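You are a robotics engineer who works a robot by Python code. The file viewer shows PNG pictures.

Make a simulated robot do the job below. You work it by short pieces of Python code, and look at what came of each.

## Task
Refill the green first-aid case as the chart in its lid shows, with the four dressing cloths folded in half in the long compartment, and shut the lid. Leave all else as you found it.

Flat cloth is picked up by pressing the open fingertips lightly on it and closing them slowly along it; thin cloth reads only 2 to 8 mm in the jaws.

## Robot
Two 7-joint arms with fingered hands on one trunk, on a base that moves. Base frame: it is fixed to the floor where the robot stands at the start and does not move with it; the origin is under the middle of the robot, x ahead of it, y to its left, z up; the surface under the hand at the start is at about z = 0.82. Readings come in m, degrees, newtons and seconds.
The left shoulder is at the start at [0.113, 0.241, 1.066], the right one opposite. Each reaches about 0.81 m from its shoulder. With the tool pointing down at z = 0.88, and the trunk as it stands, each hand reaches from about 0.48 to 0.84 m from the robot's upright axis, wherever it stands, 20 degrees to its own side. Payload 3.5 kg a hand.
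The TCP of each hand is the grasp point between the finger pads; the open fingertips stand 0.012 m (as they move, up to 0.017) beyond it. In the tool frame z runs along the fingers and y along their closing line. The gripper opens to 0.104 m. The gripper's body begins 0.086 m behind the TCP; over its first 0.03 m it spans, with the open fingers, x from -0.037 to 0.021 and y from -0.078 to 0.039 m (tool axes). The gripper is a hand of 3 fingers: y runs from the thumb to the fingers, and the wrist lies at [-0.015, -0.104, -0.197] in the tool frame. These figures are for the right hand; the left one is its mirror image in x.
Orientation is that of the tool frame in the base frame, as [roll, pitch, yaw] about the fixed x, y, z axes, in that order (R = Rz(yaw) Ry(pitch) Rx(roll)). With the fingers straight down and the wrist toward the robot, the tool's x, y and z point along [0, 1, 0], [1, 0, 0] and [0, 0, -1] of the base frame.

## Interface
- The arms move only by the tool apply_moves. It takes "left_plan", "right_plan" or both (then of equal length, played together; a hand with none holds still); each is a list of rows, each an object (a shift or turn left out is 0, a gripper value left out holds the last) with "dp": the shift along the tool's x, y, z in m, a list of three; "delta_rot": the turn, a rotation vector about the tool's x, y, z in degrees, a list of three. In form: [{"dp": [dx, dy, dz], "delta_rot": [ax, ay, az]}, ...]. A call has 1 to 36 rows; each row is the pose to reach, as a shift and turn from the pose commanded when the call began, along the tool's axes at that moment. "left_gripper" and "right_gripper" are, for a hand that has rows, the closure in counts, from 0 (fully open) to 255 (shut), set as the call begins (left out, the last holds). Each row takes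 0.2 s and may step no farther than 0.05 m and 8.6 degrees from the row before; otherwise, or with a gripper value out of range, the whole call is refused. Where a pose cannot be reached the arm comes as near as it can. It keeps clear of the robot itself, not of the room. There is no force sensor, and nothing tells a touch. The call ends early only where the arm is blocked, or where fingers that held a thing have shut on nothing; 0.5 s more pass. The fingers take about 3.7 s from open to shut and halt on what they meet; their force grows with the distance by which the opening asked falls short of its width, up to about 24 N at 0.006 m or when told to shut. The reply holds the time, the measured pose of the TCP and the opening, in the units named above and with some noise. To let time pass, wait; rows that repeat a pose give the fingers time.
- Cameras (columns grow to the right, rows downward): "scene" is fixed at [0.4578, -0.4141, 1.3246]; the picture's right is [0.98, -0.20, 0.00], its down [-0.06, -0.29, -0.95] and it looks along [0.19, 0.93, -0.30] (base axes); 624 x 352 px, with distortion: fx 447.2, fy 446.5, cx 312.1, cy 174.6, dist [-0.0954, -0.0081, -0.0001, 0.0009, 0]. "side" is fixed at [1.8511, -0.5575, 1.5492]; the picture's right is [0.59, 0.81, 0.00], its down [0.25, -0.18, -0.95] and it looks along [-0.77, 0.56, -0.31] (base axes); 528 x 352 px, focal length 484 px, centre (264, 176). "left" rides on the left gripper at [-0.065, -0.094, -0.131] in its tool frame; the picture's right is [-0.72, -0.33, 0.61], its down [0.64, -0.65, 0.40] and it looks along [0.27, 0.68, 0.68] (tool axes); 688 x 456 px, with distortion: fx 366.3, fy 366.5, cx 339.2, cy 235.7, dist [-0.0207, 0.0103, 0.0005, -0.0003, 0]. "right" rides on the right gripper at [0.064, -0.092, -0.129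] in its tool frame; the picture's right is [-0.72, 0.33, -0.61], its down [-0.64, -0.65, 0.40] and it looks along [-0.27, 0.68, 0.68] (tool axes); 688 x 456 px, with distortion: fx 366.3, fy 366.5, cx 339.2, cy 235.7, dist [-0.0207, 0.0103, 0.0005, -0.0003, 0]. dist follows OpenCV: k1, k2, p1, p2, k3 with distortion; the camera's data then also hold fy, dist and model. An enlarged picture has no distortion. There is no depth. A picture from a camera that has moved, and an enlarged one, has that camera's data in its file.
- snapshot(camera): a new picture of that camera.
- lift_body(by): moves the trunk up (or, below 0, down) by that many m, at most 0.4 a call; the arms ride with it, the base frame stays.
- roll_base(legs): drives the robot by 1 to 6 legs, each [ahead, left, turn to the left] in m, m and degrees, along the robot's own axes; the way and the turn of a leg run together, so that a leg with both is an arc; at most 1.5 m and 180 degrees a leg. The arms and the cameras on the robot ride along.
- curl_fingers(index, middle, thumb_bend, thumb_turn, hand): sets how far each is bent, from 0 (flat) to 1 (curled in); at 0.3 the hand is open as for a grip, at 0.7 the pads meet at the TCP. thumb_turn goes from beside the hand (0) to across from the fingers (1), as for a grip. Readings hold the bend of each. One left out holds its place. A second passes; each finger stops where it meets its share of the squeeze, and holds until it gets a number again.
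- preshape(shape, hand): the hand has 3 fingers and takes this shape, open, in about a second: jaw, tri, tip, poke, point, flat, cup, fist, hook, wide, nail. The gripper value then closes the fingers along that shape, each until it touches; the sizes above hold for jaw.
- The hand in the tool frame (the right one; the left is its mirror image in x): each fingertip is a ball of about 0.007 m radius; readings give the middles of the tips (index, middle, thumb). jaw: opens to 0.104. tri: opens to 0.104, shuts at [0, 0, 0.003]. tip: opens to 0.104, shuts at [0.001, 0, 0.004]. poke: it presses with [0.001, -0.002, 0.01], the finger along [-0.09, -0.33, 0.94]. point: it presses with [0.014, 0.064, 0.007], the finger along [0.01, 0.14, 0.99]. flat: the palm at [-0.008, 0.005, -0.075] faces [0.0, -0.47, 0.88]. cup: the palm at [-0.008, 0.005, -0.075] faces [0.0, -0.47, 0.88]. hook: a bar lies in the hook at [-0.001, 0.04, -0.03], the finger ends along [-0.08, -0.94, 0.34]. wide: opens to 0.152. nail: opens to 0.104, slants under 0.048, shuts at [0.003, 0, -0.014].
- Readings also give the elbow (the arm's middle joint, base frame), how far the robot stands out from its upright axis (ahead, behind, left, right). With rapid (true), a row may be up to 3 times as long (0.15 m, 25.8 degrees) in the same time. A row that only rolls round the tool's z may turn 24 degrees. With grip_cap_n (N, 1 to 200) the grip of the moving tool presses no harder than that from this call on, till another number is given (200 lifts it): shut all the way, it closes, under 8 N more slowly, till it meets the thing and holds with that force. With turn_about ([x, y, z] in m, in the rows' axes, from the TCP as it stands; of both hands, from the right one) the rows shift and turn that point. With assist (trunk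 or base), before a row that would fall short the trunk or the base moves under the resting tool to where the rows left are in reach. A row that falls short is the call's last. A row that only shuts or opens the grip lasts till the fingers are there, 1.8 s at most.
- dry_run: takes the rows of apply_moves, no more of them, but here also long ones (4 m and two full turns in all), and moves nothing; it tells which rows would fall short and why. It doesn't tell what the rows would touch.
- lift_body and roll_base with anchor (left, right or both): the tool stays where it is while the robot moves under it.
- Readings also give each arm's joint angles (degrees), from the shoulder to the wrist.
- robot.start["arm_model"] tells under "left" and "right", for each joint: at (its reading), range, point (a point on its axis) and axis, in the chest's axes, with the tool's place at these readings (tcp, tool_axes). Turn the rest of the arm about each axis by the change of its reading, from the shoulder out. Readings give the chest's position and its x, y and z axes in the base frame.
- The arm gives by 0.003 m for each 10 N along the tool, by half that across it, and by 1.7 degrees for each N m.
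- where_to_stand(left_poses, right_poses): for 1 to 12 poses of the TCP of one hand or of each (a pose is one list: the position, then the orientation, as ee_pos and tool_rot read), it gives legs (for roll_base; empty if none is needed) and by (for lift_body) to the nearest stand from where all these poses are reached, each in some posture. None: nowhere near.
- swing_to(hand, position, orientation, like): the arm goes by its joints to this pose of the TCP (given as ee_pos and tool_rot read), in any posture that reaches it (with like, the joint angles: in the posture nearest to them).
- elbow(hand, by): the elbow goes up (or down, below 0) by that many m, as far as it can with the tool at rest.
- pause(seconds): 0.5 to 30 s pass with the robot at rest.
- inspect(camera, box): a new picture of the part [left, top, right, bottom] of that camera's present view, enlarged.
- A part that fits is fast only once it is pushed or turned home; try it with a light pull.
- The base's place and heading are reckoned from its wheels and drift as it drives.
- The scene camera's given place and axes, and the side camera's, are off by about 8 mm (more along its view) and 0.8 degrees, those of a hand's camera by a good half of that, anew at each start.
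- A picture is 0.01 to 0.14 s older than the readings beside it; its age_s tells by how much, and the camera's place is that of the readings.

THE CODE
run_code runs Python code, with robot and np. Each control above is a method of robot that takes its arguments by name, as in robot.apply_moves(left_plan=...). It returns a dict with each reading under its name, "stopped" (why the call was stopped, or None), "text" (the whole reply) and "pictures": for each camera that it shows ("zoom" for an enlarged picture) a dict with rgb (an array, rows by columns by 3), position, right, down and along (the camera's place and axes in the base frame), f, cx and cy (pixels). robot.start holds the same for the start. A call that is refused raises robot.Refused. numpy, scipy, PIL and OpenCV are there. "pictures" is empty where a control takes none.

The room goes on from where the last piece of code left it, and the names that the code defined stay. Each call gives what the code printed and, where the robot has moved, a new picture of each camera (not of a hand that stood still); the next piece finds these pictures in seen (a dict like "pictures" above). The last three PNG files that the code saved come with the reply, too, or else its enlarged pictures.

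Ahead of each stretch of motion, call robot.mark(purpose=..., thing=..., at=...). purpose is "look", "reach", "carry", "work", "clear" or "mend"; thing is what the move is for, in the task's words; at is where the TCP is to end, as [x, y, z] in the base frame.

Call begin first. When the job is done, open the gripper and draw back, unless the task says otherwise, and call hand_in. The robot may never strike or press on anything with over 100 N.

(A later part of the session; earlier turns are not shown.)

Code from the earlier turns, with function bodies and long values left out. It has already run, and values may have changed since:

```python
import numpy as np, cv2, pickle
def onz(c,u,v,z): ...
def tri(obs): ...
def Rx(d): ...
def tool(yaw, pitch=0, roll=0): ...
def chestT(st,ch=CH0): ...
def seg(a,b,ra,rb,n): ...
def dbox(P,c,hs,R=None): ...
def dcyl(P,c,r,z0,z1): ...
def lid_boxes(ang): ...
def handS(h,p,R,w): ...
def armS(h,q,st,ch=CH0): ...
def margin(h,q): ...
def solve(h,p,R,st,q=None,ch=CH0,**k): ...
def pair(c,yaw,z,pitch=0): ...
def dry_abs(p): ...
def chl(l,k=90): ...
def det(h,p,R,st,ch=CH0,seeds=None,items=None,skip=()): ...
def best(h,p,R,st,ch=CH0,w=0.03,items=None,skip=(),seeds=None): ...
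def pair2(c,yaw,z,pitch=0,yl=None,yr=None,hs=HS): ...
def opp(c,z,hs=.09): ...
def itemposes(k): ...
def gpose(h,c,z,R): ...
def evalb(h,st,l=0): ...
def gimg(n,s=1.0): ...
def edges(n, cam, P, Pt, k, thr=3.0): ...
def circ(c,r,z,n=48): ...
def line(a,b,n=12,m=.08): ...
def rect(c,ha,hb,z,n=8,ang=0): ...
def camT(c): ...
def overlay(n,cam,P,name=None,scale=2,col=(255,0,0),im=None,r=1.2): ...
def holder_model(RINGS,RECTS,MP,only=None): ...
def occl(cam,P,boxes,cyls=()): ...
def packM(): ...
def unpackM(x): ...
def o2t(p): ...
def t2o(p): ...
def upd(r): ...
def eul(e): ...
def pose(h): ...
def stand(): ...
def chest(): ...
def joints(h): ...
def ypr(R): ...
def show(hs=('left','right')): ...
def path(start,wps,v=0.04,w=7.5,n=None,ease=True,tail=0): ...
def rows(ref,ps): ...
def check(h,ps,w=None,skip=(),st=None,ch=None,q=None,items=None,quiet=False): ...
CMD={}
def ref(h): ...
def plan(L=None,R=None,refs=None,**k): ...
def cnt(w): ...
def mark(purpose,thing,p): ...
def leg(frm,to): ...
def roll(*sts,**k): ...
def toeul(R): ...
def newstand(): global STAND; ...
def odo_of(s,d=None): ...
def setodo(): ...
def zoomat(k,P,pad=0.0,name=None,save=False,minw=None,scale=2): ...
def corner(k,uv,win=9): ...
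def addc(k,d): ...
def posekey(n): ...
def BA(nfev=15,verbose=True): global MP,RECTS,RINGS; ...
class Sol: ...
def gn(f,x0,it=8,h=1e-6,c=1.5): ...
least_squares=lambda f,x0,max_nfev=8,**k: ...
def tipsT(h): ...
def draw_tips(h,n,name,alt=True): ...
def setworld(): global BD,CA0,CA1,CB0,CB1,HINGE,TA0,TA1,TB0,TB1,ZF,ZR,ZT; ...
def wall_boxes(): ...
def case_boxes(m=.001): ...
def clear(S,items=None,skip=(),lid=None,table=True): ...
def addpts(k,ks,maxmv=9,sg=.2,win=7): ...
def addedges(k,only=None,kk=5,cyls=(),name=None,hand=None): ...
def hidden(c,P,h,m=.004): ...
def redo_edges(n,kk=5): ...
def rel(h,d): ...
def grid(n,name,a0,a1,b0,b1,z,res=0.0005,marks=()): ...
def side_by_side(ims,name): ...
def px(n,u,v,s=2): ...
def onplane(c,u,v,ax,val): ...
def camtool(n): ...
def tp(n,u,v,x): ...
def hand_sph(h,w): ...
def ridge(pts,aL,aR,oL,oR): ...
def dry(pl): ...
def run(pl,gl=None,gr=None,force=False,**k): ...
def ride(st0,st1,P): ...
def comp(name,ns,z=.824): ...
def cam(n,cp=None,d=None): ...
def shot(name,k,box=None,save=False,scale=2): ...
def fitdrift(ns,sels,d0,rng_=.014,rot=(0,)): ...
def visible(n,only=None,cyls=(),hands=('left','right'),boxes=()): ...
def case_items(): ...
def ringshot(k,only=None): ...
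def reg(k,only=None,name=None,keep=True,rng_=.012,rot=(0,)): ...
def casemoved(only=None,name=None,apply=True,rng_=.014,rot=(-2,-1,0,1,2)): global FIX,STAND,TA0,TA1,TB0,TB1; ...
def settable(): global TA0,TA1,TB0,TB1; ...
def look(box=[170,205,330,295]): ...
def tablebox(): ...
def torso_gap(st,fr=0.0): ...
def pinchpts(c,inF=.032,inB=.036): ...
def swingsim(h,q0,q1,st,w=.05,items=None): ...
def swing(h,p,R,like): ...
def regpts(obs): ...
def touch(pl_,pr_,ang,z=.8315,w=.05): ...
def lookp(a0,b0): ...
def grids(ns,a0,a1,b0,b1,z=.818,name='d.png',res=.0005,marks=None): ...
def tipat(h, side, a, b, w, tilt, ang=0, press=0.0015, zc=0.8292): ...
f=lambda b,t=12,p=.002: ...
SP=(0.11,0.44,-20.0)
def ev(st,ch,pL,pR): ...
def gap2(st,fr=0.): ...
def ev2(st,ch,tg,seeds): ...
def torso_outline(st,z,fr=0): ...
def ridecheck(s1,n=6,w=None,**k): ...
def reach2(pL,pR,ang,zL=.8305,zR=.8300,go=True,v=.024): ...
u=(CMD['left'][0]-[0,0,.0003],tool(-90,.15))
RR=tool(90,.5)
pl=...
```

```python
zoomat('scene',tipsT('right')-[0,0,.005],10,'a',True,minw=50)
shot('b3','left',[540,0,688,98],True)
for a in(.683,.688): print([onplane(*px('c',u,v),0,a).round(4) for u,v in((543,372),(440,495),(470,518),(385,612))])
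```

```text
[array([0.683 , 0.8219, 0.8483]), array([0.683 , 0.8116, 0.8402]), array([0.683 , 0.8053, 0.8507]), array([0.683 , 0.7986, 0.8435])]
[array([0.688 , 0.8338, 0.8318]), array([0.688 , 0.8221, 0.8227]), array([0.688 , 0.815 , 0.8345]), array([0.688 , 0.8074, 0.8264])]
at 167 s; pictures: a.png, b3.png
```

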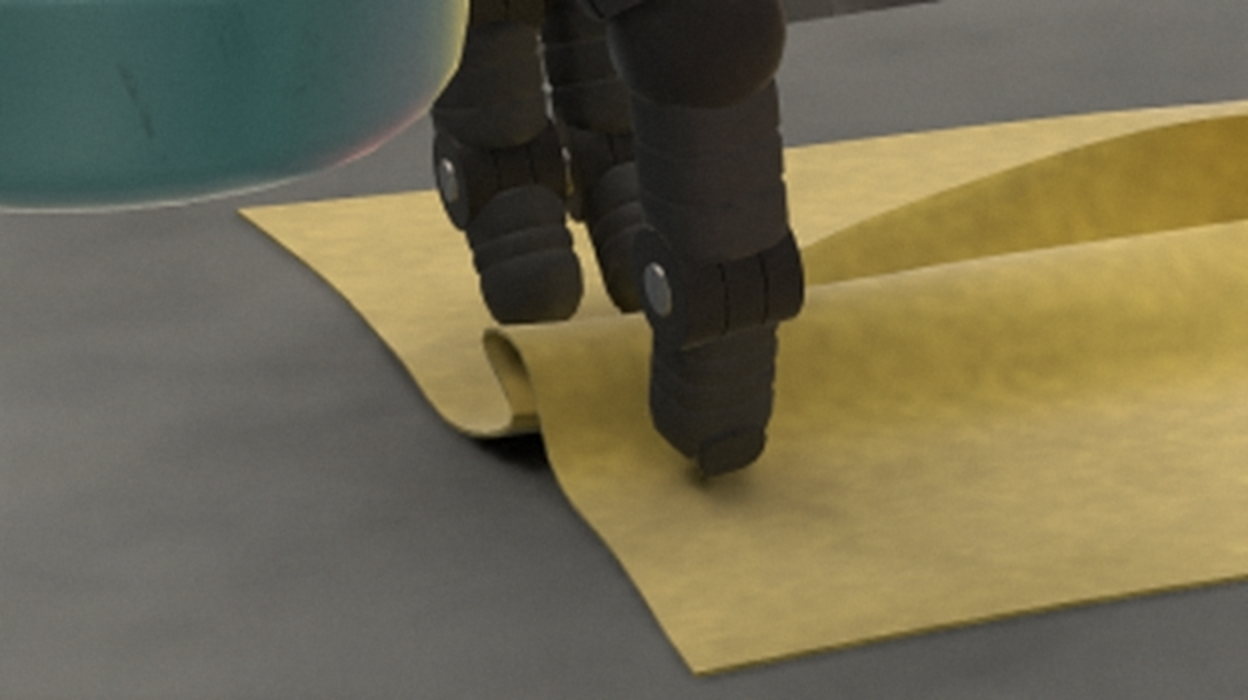

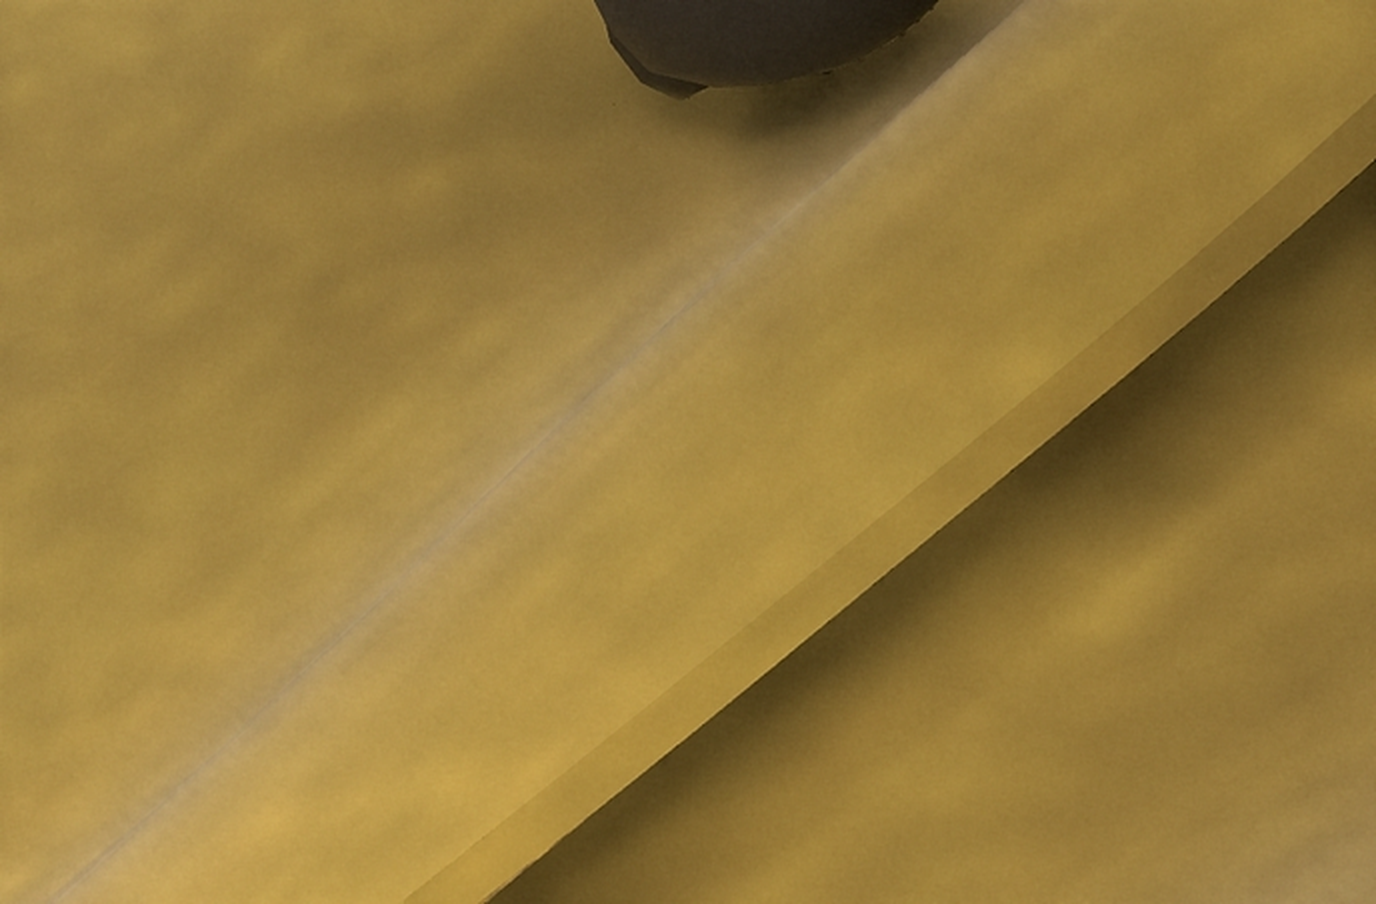

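```python
RR=tool(90,-1.2)
a=path(CMD['right'],[(np.array([.710,.833,.8318]),RR)],n=2,ease=False)
b=path(a[-1],[(np.array([.710,.824,.8314]),tool(90,0))],n=7,ease=False,tail=4)
run({'right':(CMD['right'],a+b)},None,255,grip_cap_n=10); show()
shot('c','right',[200,200,440,380],True); zoomat('scene',tipsT('right')-[0,0,.005],10,'a',True,minw=50); shot('b3','left',[540,0,688,98],True)
```

```text
dry: every row is in reach
  right at [0.71   0.824  0.8335] [89.96  0.2   0.  ] err mm [-0.  -0.   2.1] w 0.0
t 170.2 stand [ 0.1851  0.7702 -8.4389] chest [0.093  0.0012 1.0709]
  left [0.8896 0.8408 0.8332] [-90.14  -0.1    0.2 ] w 0.0083 q [96.1, 17.0, -67.4, 29.8, 103.6, -80.4, -73.4] tips [[-0.0044, 0.0159, 0.0026], [0.0117, 0.0077, 0.0025], [-0.003, 0.0012, -0.0014]]
  right [0.71   0.824  0.8335] [89.96  0.2   0.  ] w 0.0 q [97.4, 1.5, -85.4, 70.2, 101.8, -60.0, -35.5] tips [[0.0059, 0.0026, 0.0045], [-0.011, 0.0035, 0.0052], [-0.0004, -0.0101, 0.0041]]
at 170 s; pictures: scene, right, side, c.png, a.png, b3.png
```

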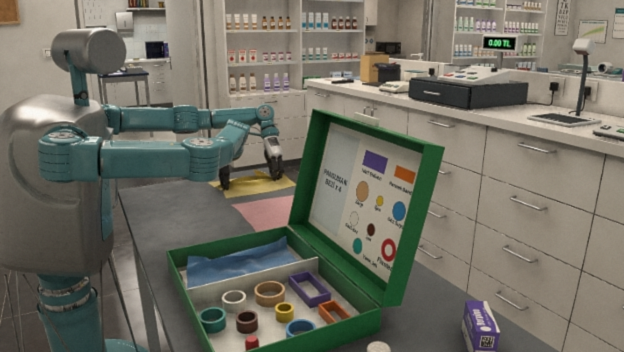

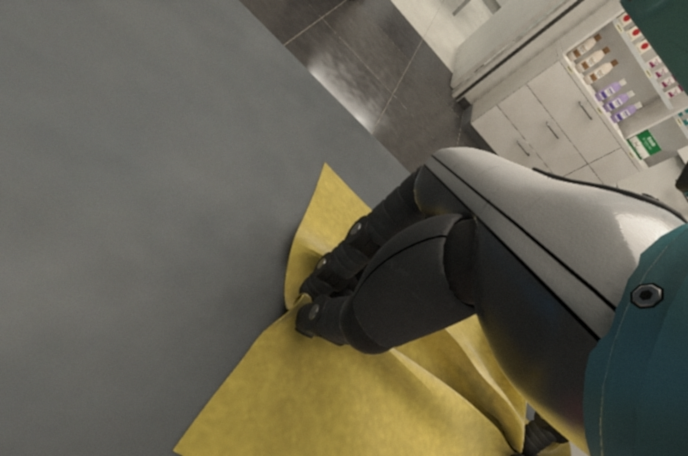

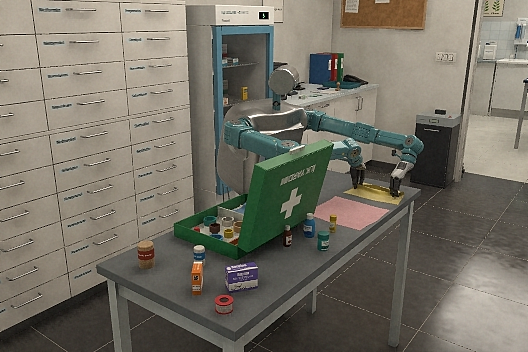

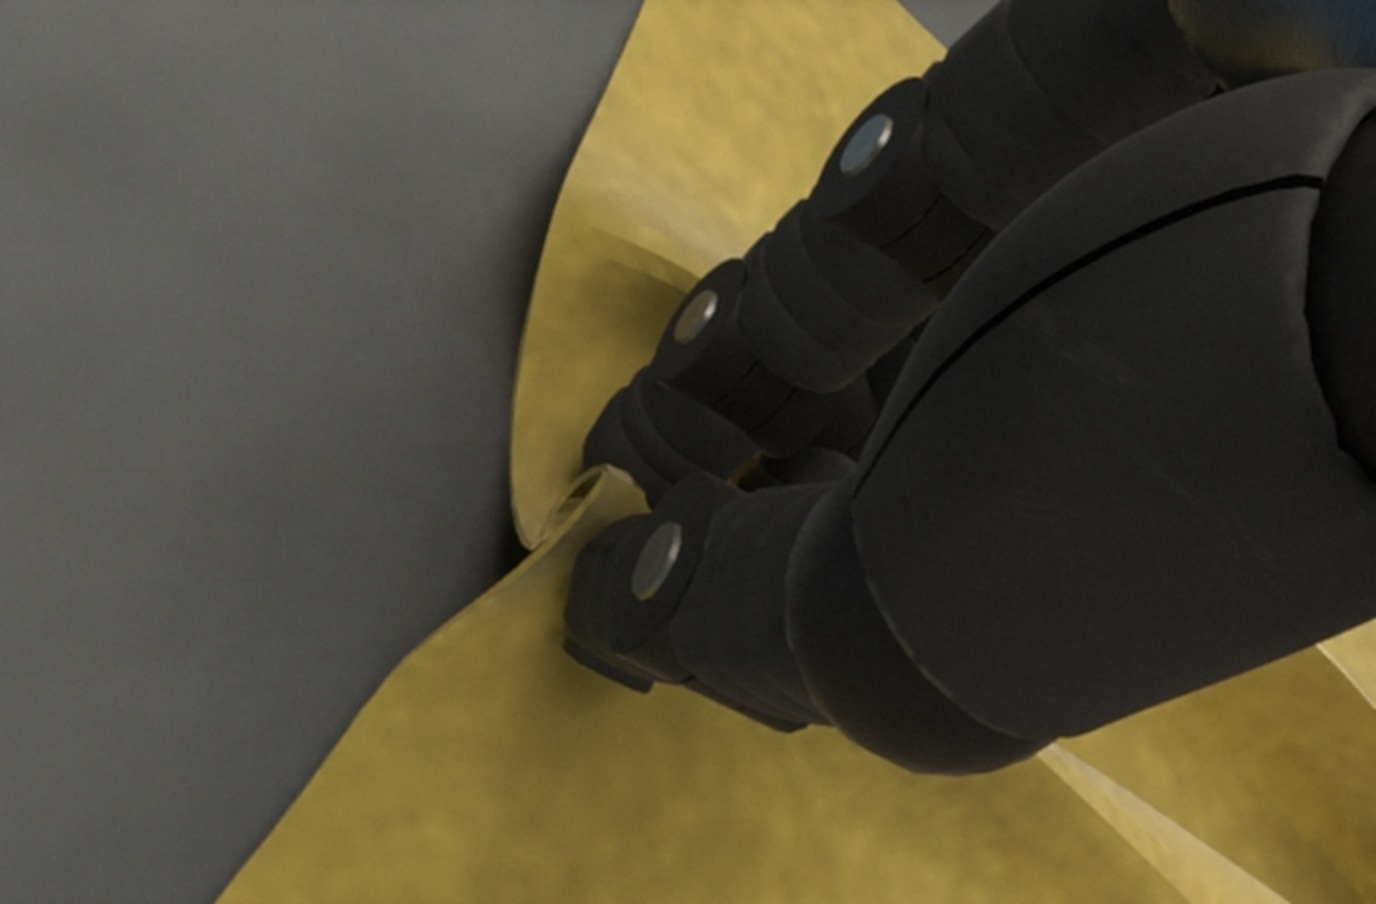

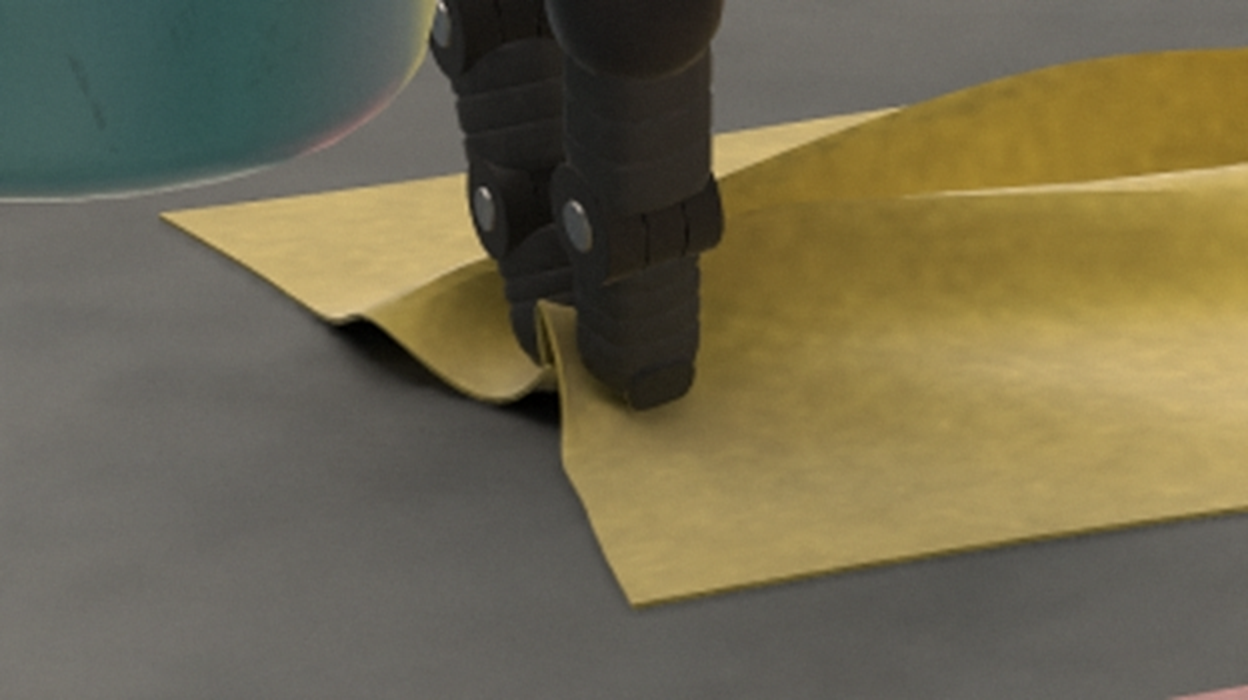

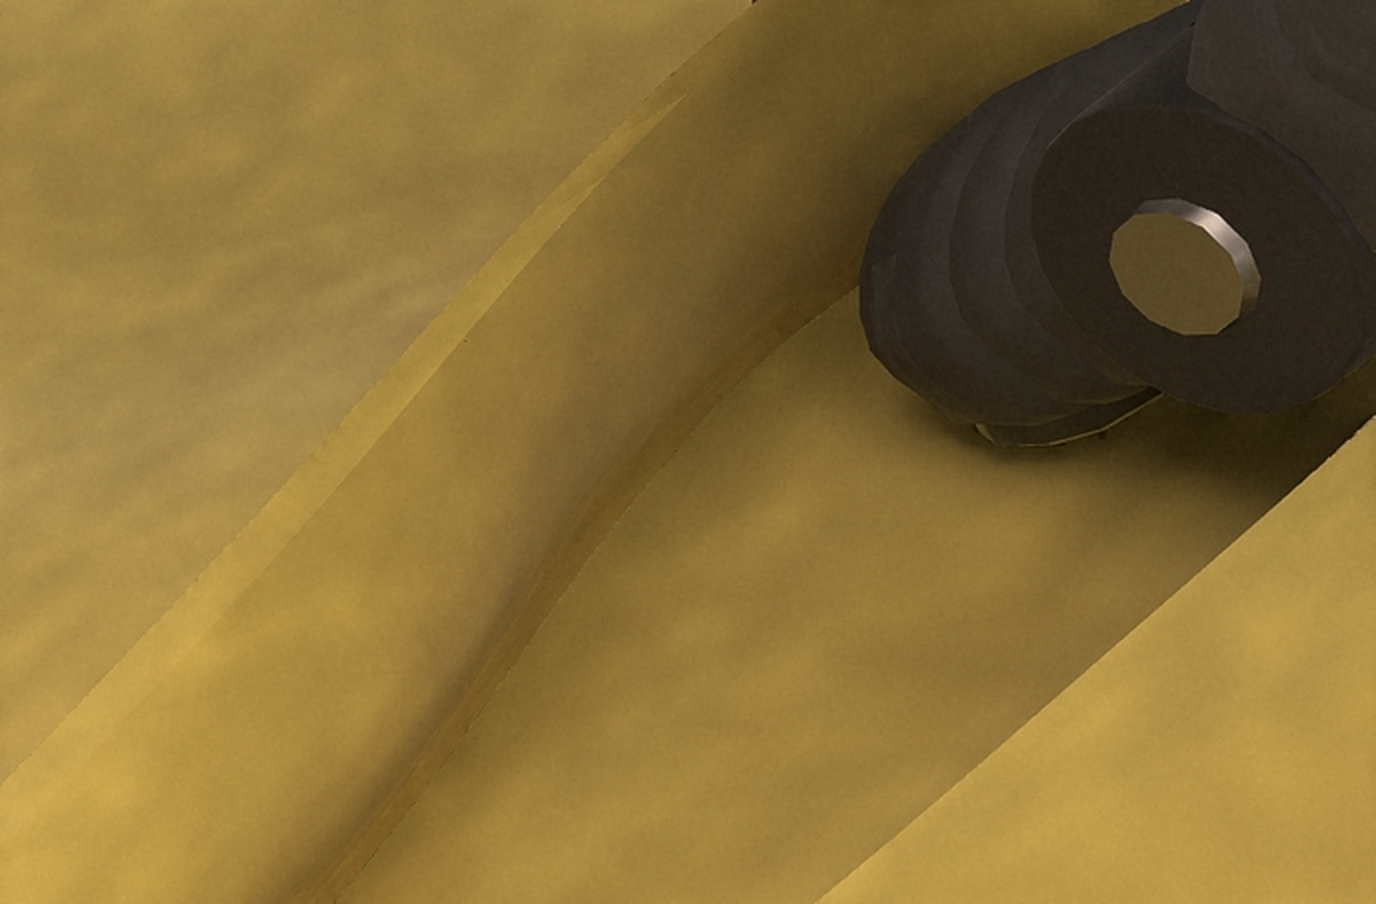

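```python
mark('carry','yellow dressing cloth',np.array([.6,.74,1.01]))
pl=plan(L=[(np.array([.888,.838,.845]),tool(-90)),(np.array([.882,.833,.885]),tool(-90))],R=[(np.array([.709,.825,.845]),tool(90)),(np.array([.700,.828,.885]),tool(90))],v=.011)
run(pl); show(); 
shot('b','left',None,True); zoomat('side',[[.93,.74,.82],[.93,.95,.82],[.66,.8,.9]],3,'s2',True,minw=70); zoomat('scene',np.r_[tipsT('left'),tipsT('right')-[0,0,.06]],20,'a',True)
```

```text
dry: every row is in reach
  left at [0.8828 0.8334 0.8841] [-90.14  -0.1    0.2 ] err mm [ 0.8  0.4 -0.9] w 0.0078
  right at [0.7001 0.8275 0.8823] [89.96  0.1   0.1 ] err mm [ 0.1 -0.5 -2.7] w 0.0
t 172.8 stand [ 0.1851  0.7702 -8.4389] chest [0.0933 0.0012 1.0713]
  left [0.8828 0.8334 0.8841] [-90.14  -0.1    0.2 ] w 0.0078 q [99.7, 19.5, -66.8, 37.3, 103.4, -83.1, -66.0] tips [[-0.0044, 0.0159, 0.0026], [0.0117, 0.0077, 0.0025], [-0.003, 0.0012, -0.0014]]
  right [0.7001 0.8275 0.8823] [89.96  0.1   0.1 ] w 0.0 q [103.0, 2.2, -84.3, 73.6, 104.7, -62.1, -31.1] tips [[0.0059, 0.0026, 0.0045], [-0.0105, 0.0027, 0.0061], [-0.0012, -0.01, 0.0031]]
at 173 s; pictures: scene, right, left, side, b.png, s2.png, a.png
```

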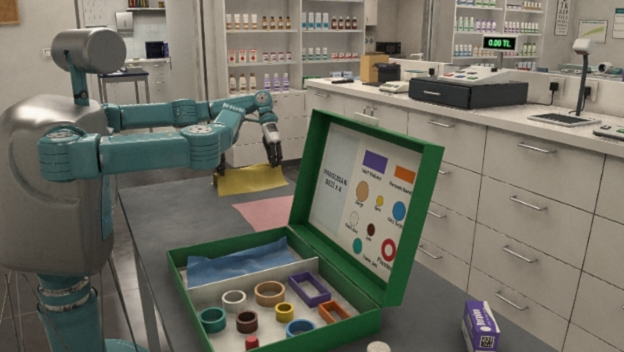

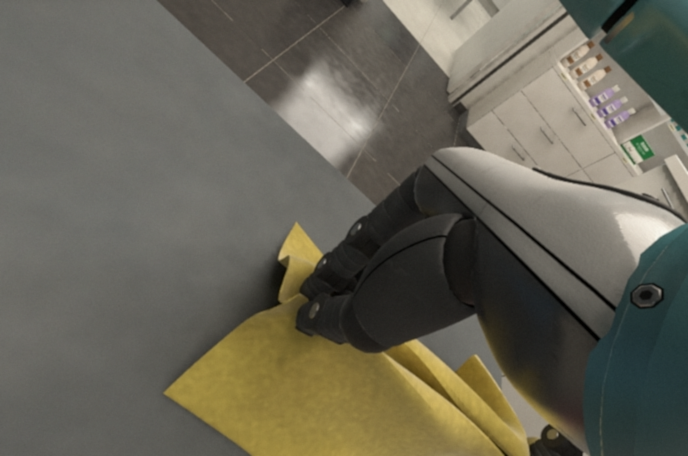

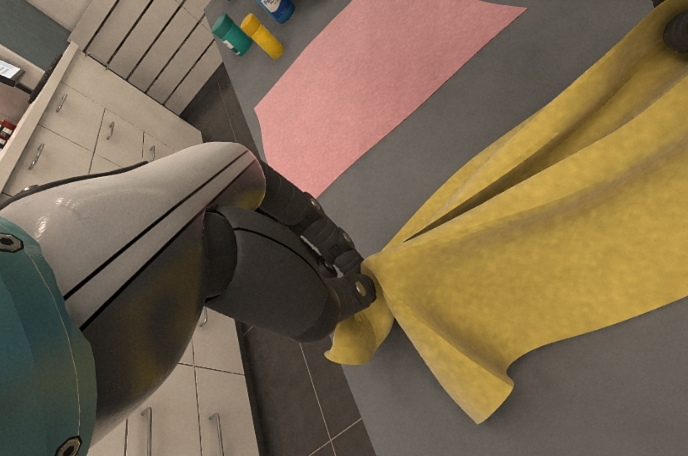

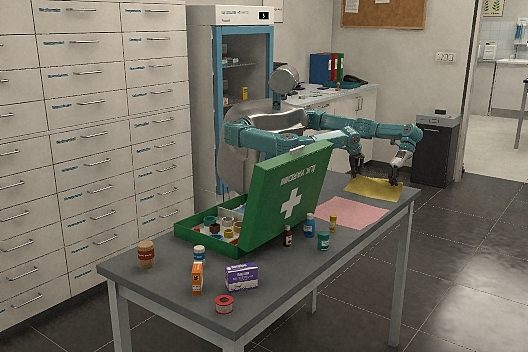

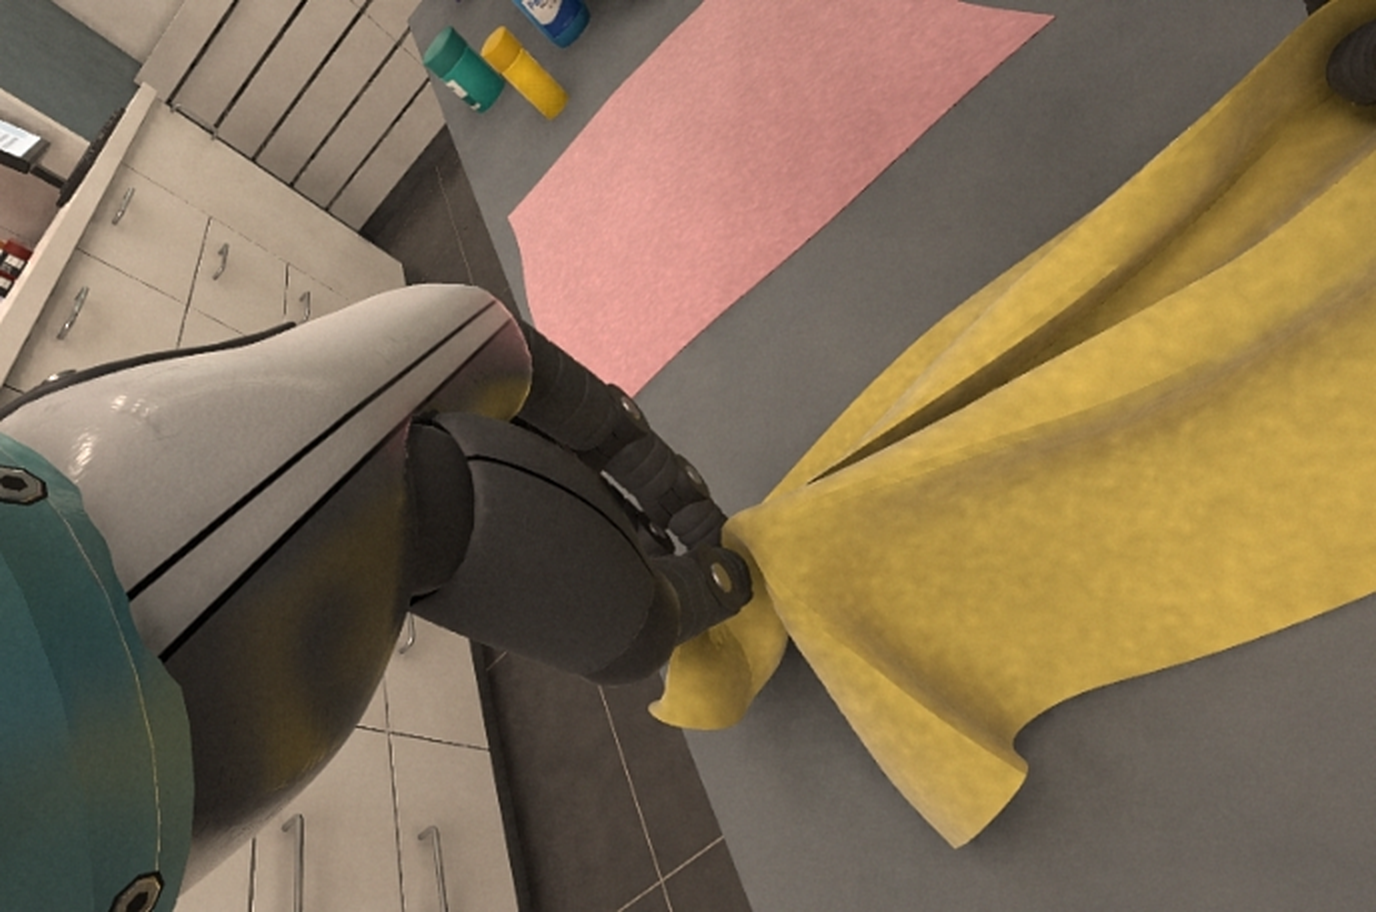

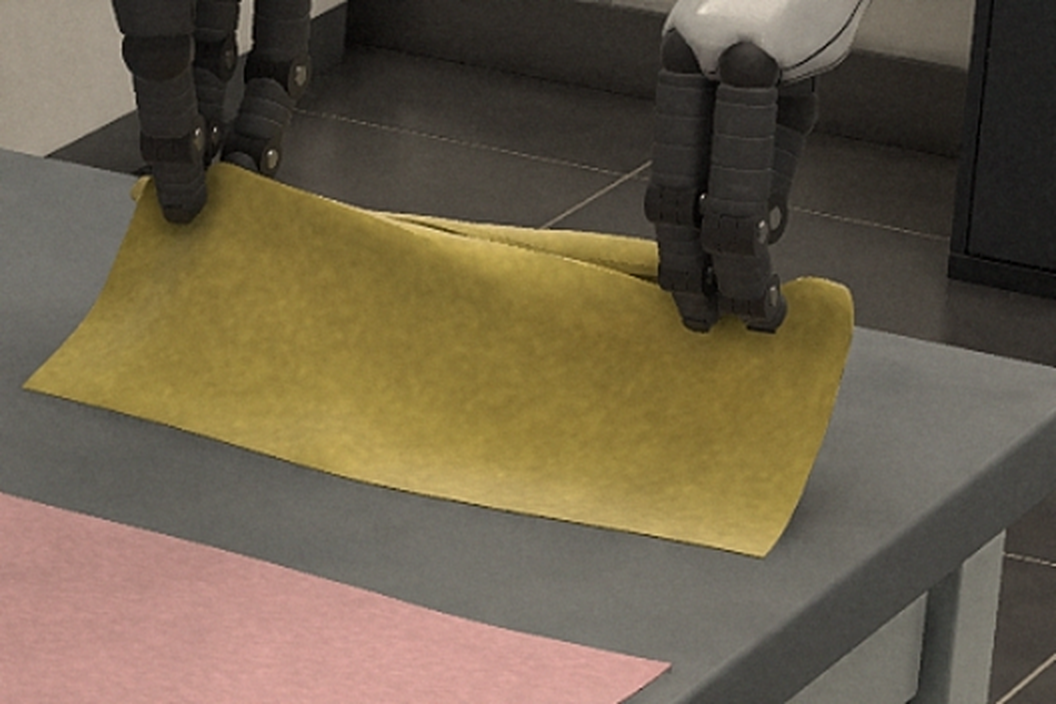

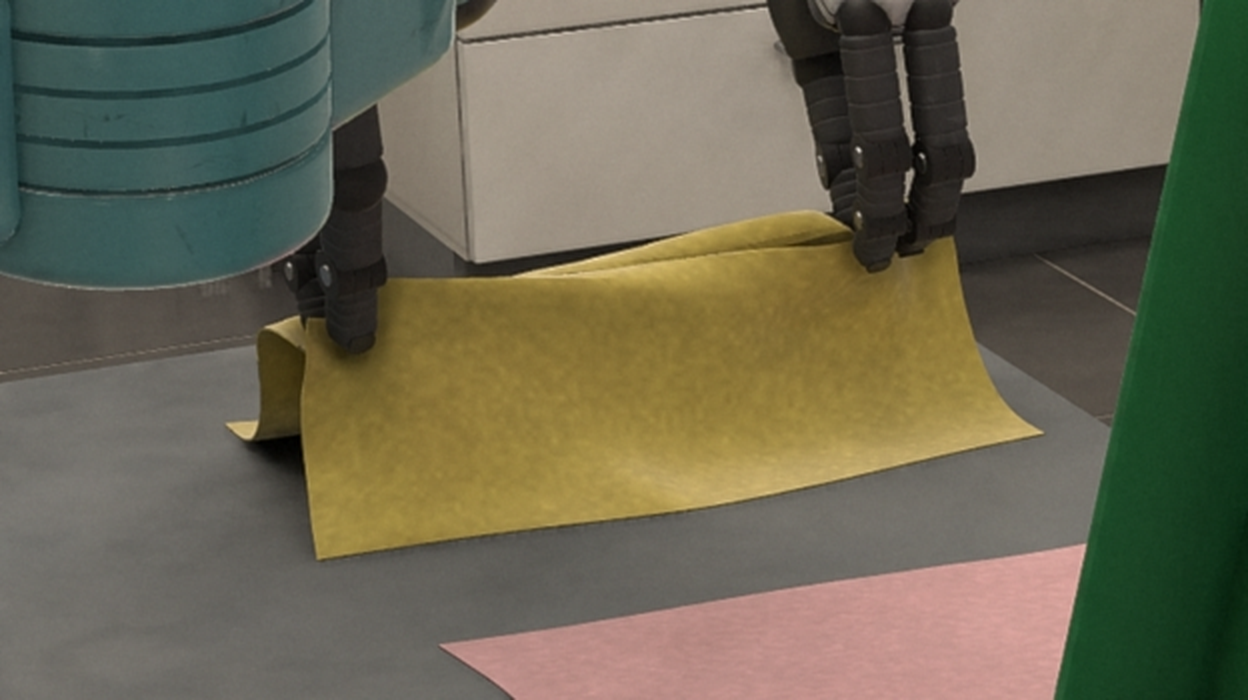

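```python
st=stand()
tL=(np.array([.676,.31,1.015]),tool(-90,0)); tR=(np.array([.492,.31,1.015]),tool(90,0))
uL=ride(SP,st,tL); uR=ride(SP,st,tR); print(uL[0],uR[0])
L=[(np.array([.868,.828,.945]),tool(-89)),(np.array([.83,.805,.995]),tool(-85)),uL]; R=[(np.array([.685,.822,.945]),tool(91)),(np.array([.647,.787,.995]),tool(95)),uR]
pl=plan(L=L,R=R,refs=CMD,v=.026)
for h in pl: check(h,pl[h][1],w=.0)
run(pl); show(); 
shot('b','left',None,True); zoomat('side',np.r_[tipsT('left'),tipsT('right')-[0,0,.13]],8,'s2',True); zoomat('scene',np.r_[tipsT('left'),tipsT('right')-[0,0,.13]],25,'a',True)
```

```text
[0.7656 0.7562 1.015 ] [0.5854 0.7193 1.015 ]
  left: n=11 ikerr=0.0000 margin=(29, 2) hand=(0.068, 'table', 0) arm=(0.1821, 'table', 0) self=(0.049, 0) qend=[109.  29. -67.  84.  99. -79. -13.]
  right: n=11 ikerr=0.0000 margin=(25, 0) hand=(0.0688, 'table', 0) arm=(0.1757, 'case', 0) self=(0.018, 0) qend=[111.  24. -69. 104. 117. -78. -25.]
  dry: every row is in reach
  left at [0.7662 0.7551 1.0133] [-78.34  -0.2   -0.2 ] err mm [ 0.6 -1.1 -1.7] w 0.0078
  right at [0.5855 0.7191 1.0123] [101.66  -0.3    0.1 ] err mm [ 0.2 -0.3 -2.7] w 0.0
t 176.2 stand [ 0.1851  0.7702 -8.4389] chest [0.0938 0.0012 1.0702]
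  left [0.7662 0.7551 1.0133] [-78.34  -0.2   -0.2 ] w 0.0078 q [108.6, 29.0, -66.8, 83.6, 99.2, -79.4, -13.3] tips [[-0.0034, 0.0158, 0.0032], [0.0112, 0.0071, 0.003], [-0.003, 0.0012, -0.0014]]
  right [0.5855 0.7191 1.0123] [101.66  -0.3    0.1 ] w 0.0 q [112.9, 24.3, -71.4, 104.2, 119.2, -76.1, -26.1] tips [[0.0059, 0.0026, 0.0045], [-0.0105, 0.0027, 0.0061], [-0.0004, -0.0091, 0.0023]]
at 176 s; pictures: scene, right, left, side, b.png, s2.png, a.png
```

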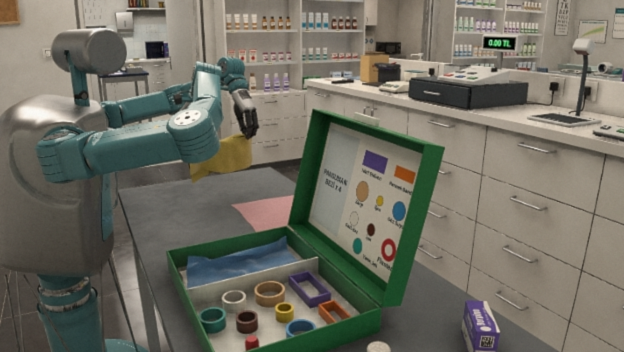

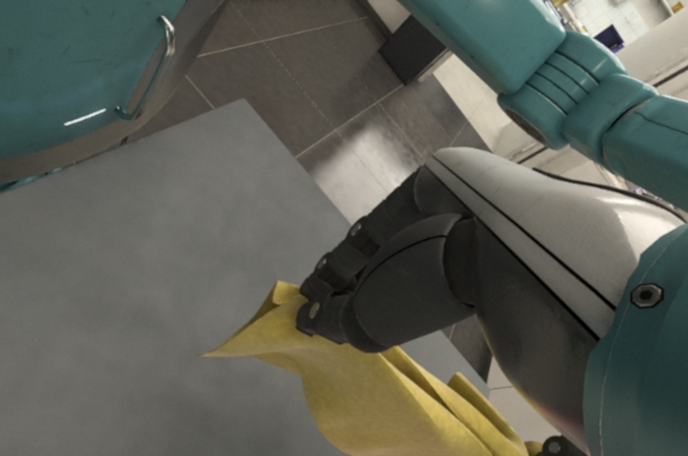

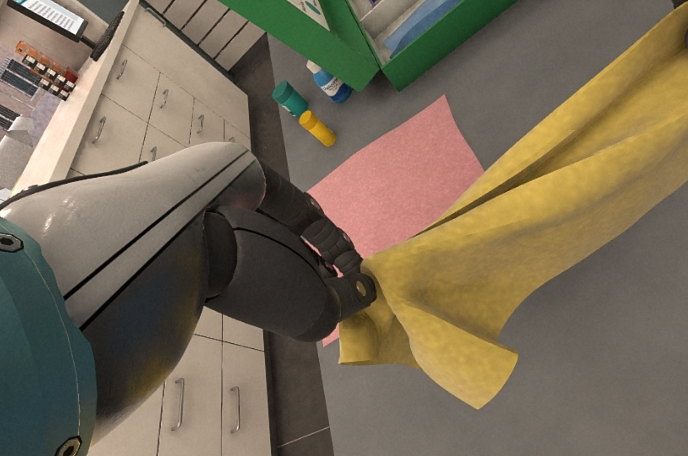

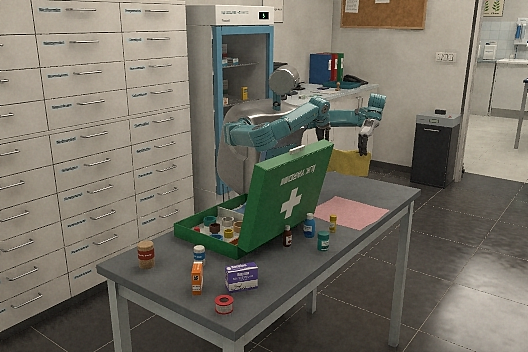

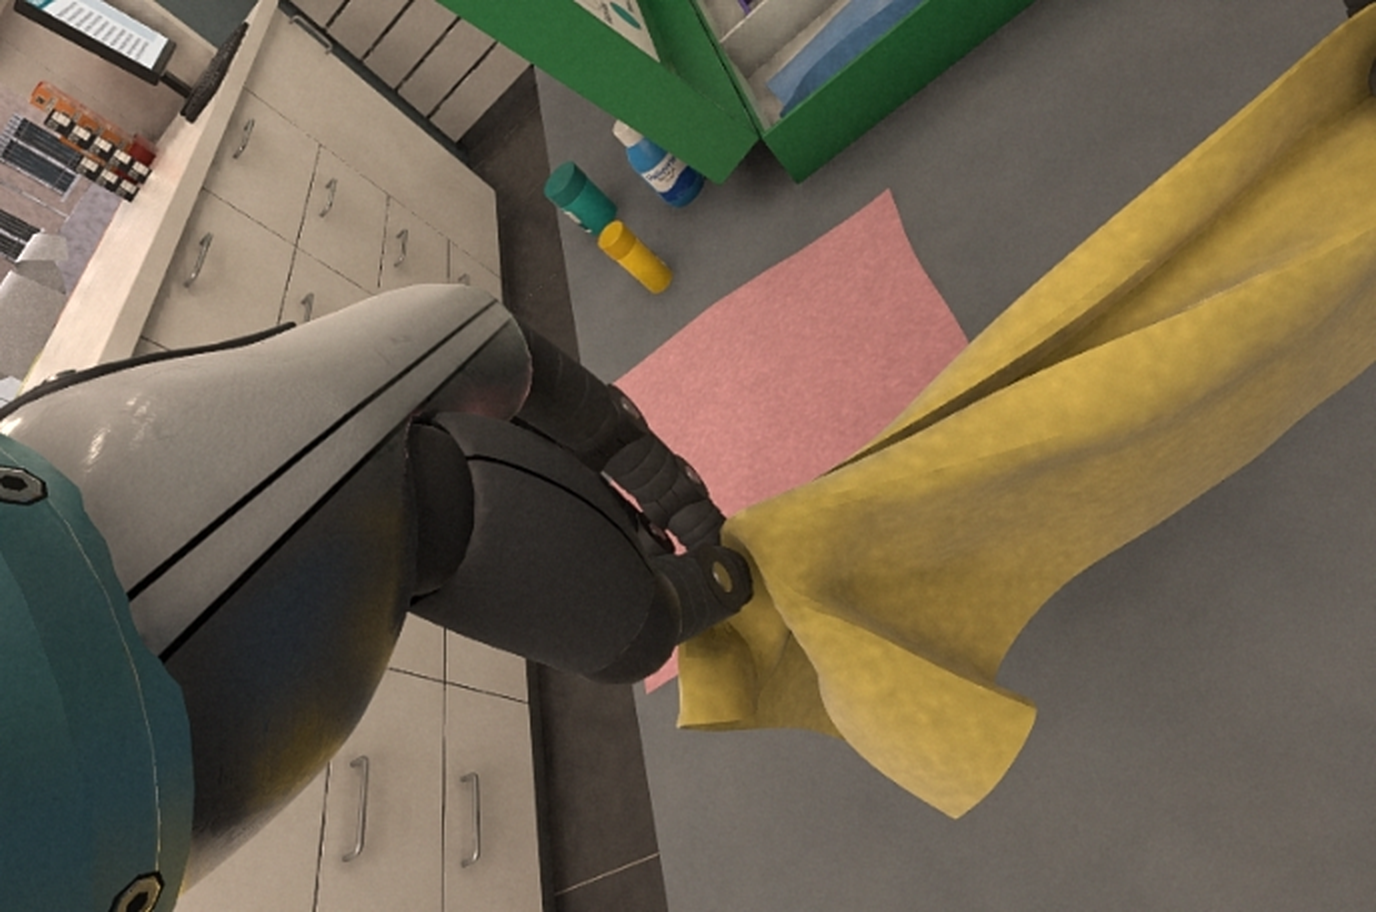

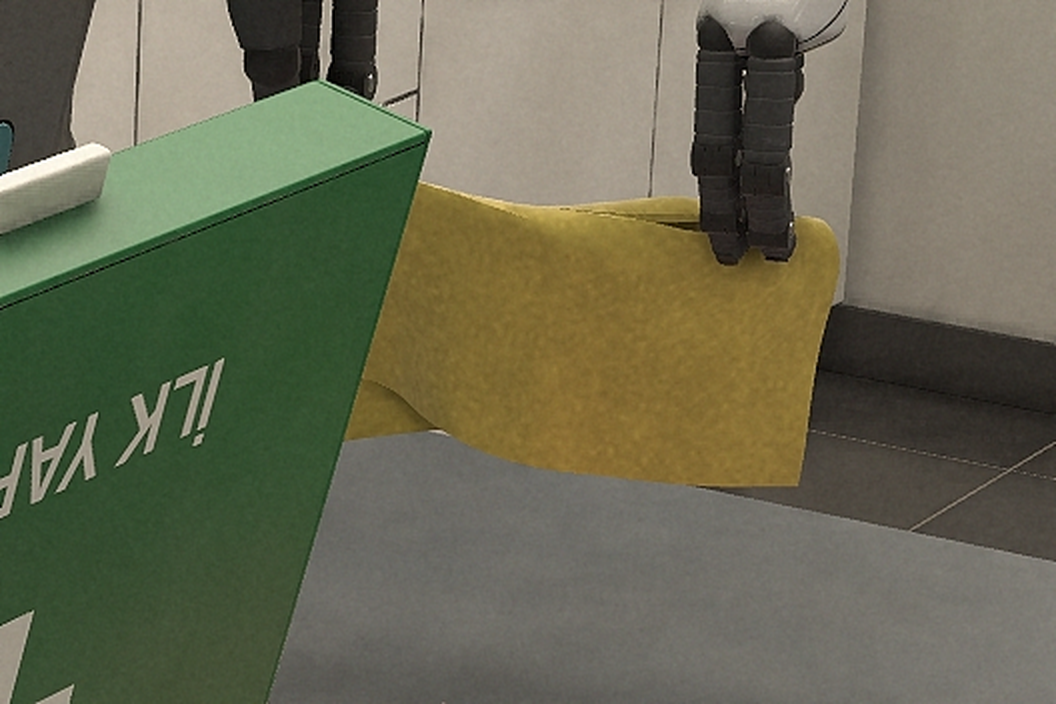

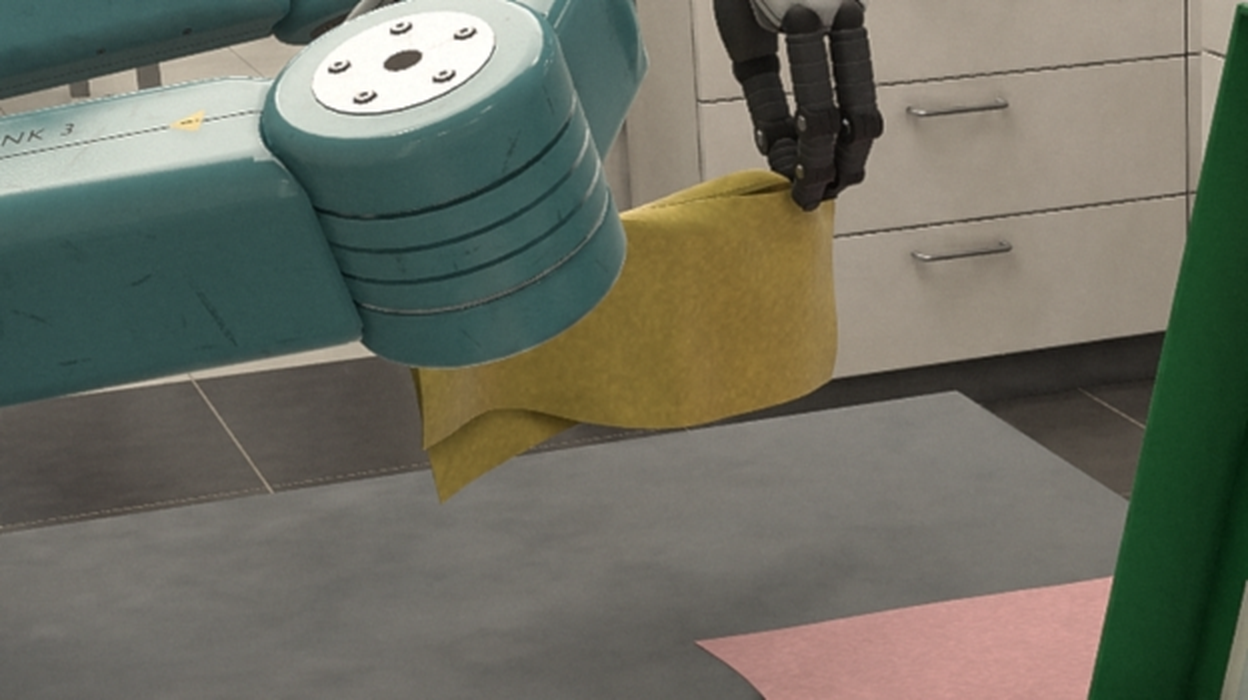

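```python
shot('c','right',[380,320,586,456],True); shot('c1','right',[160,240,400,400],True)
print('far -b corner',tri([px('s2',798,485),px('a',833,378)]))
print('near corners',onplane(*px('a',441,502),1,.70),onplane(*px('a',424,449),1,.69))
```

```text
far -b corner (array([0.7842, 0.7717, 0.9058]), [0.0002, 0.0002])
near corners [0.5771 0.7    0.8971] [0.5699 0.69   0.9253]
at 176 s; pictures: c.png, c1.png
```

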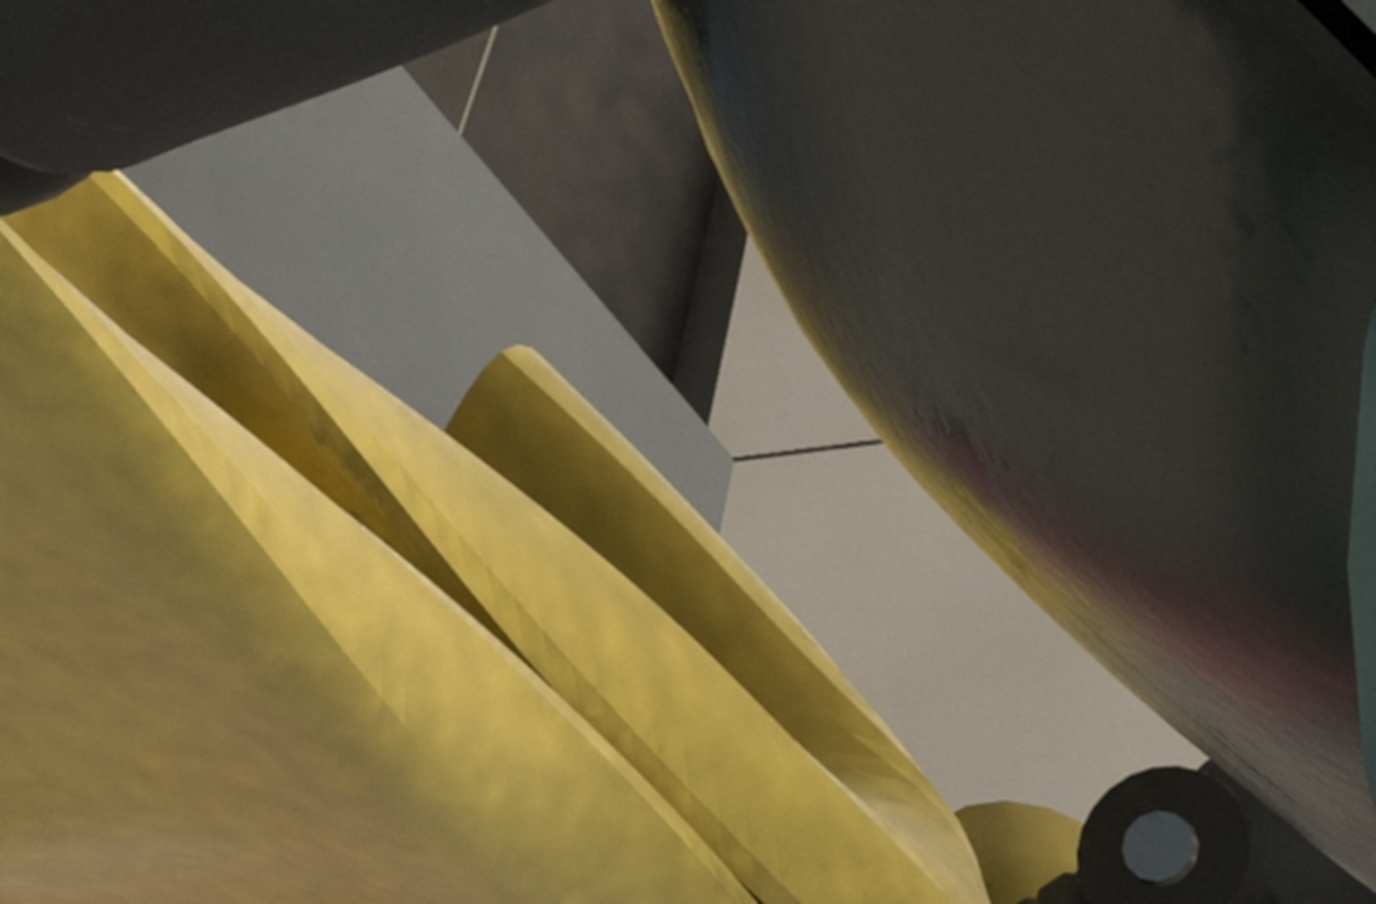

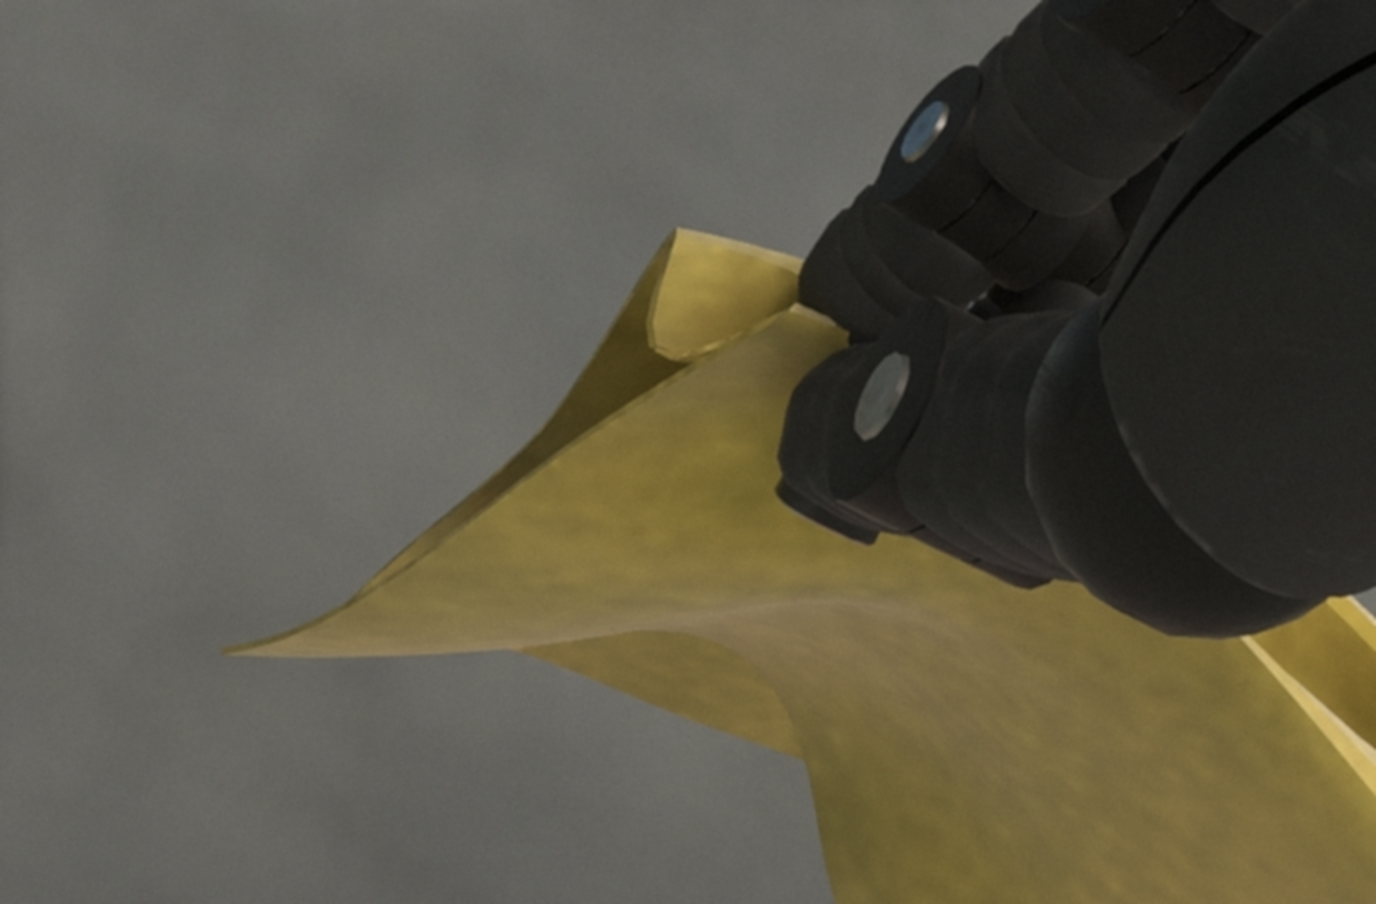

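```python
print('flare',tri([px('b',1035,710),px('c',517,346)]))
print('near corner',tri([px('c1',224,651),px('a',424,449)]),tri([px('c1',224,651),px('a',441,502)]))
for z in(.92,.94,.96): print(onz(*px('b',957,818),z))
print('ridge end',tri([px('b',680,727),px('s2',838,250)]))
```

```text
flare (array([0.7141, 0.7979, 0.9745]), [0.0003, 0.0003])
near corner (array([0.5696, 0.688 , 0.926 ]), [0.0001, 0.0001]) (array([0.5749, 0.6976, 0.898 ]), [0.0017, 0.0017])
[0.7555 0.8044 0.92  ]
[0.7494 0.8076 0.94  ]
[0.7432 0.8108 0.96  ]
ridge end (array([0.7899, 0.7784, 0.9994]), [0.0002, 0.0002])
at 176 s; pictures: none, as the robot has not moved
```

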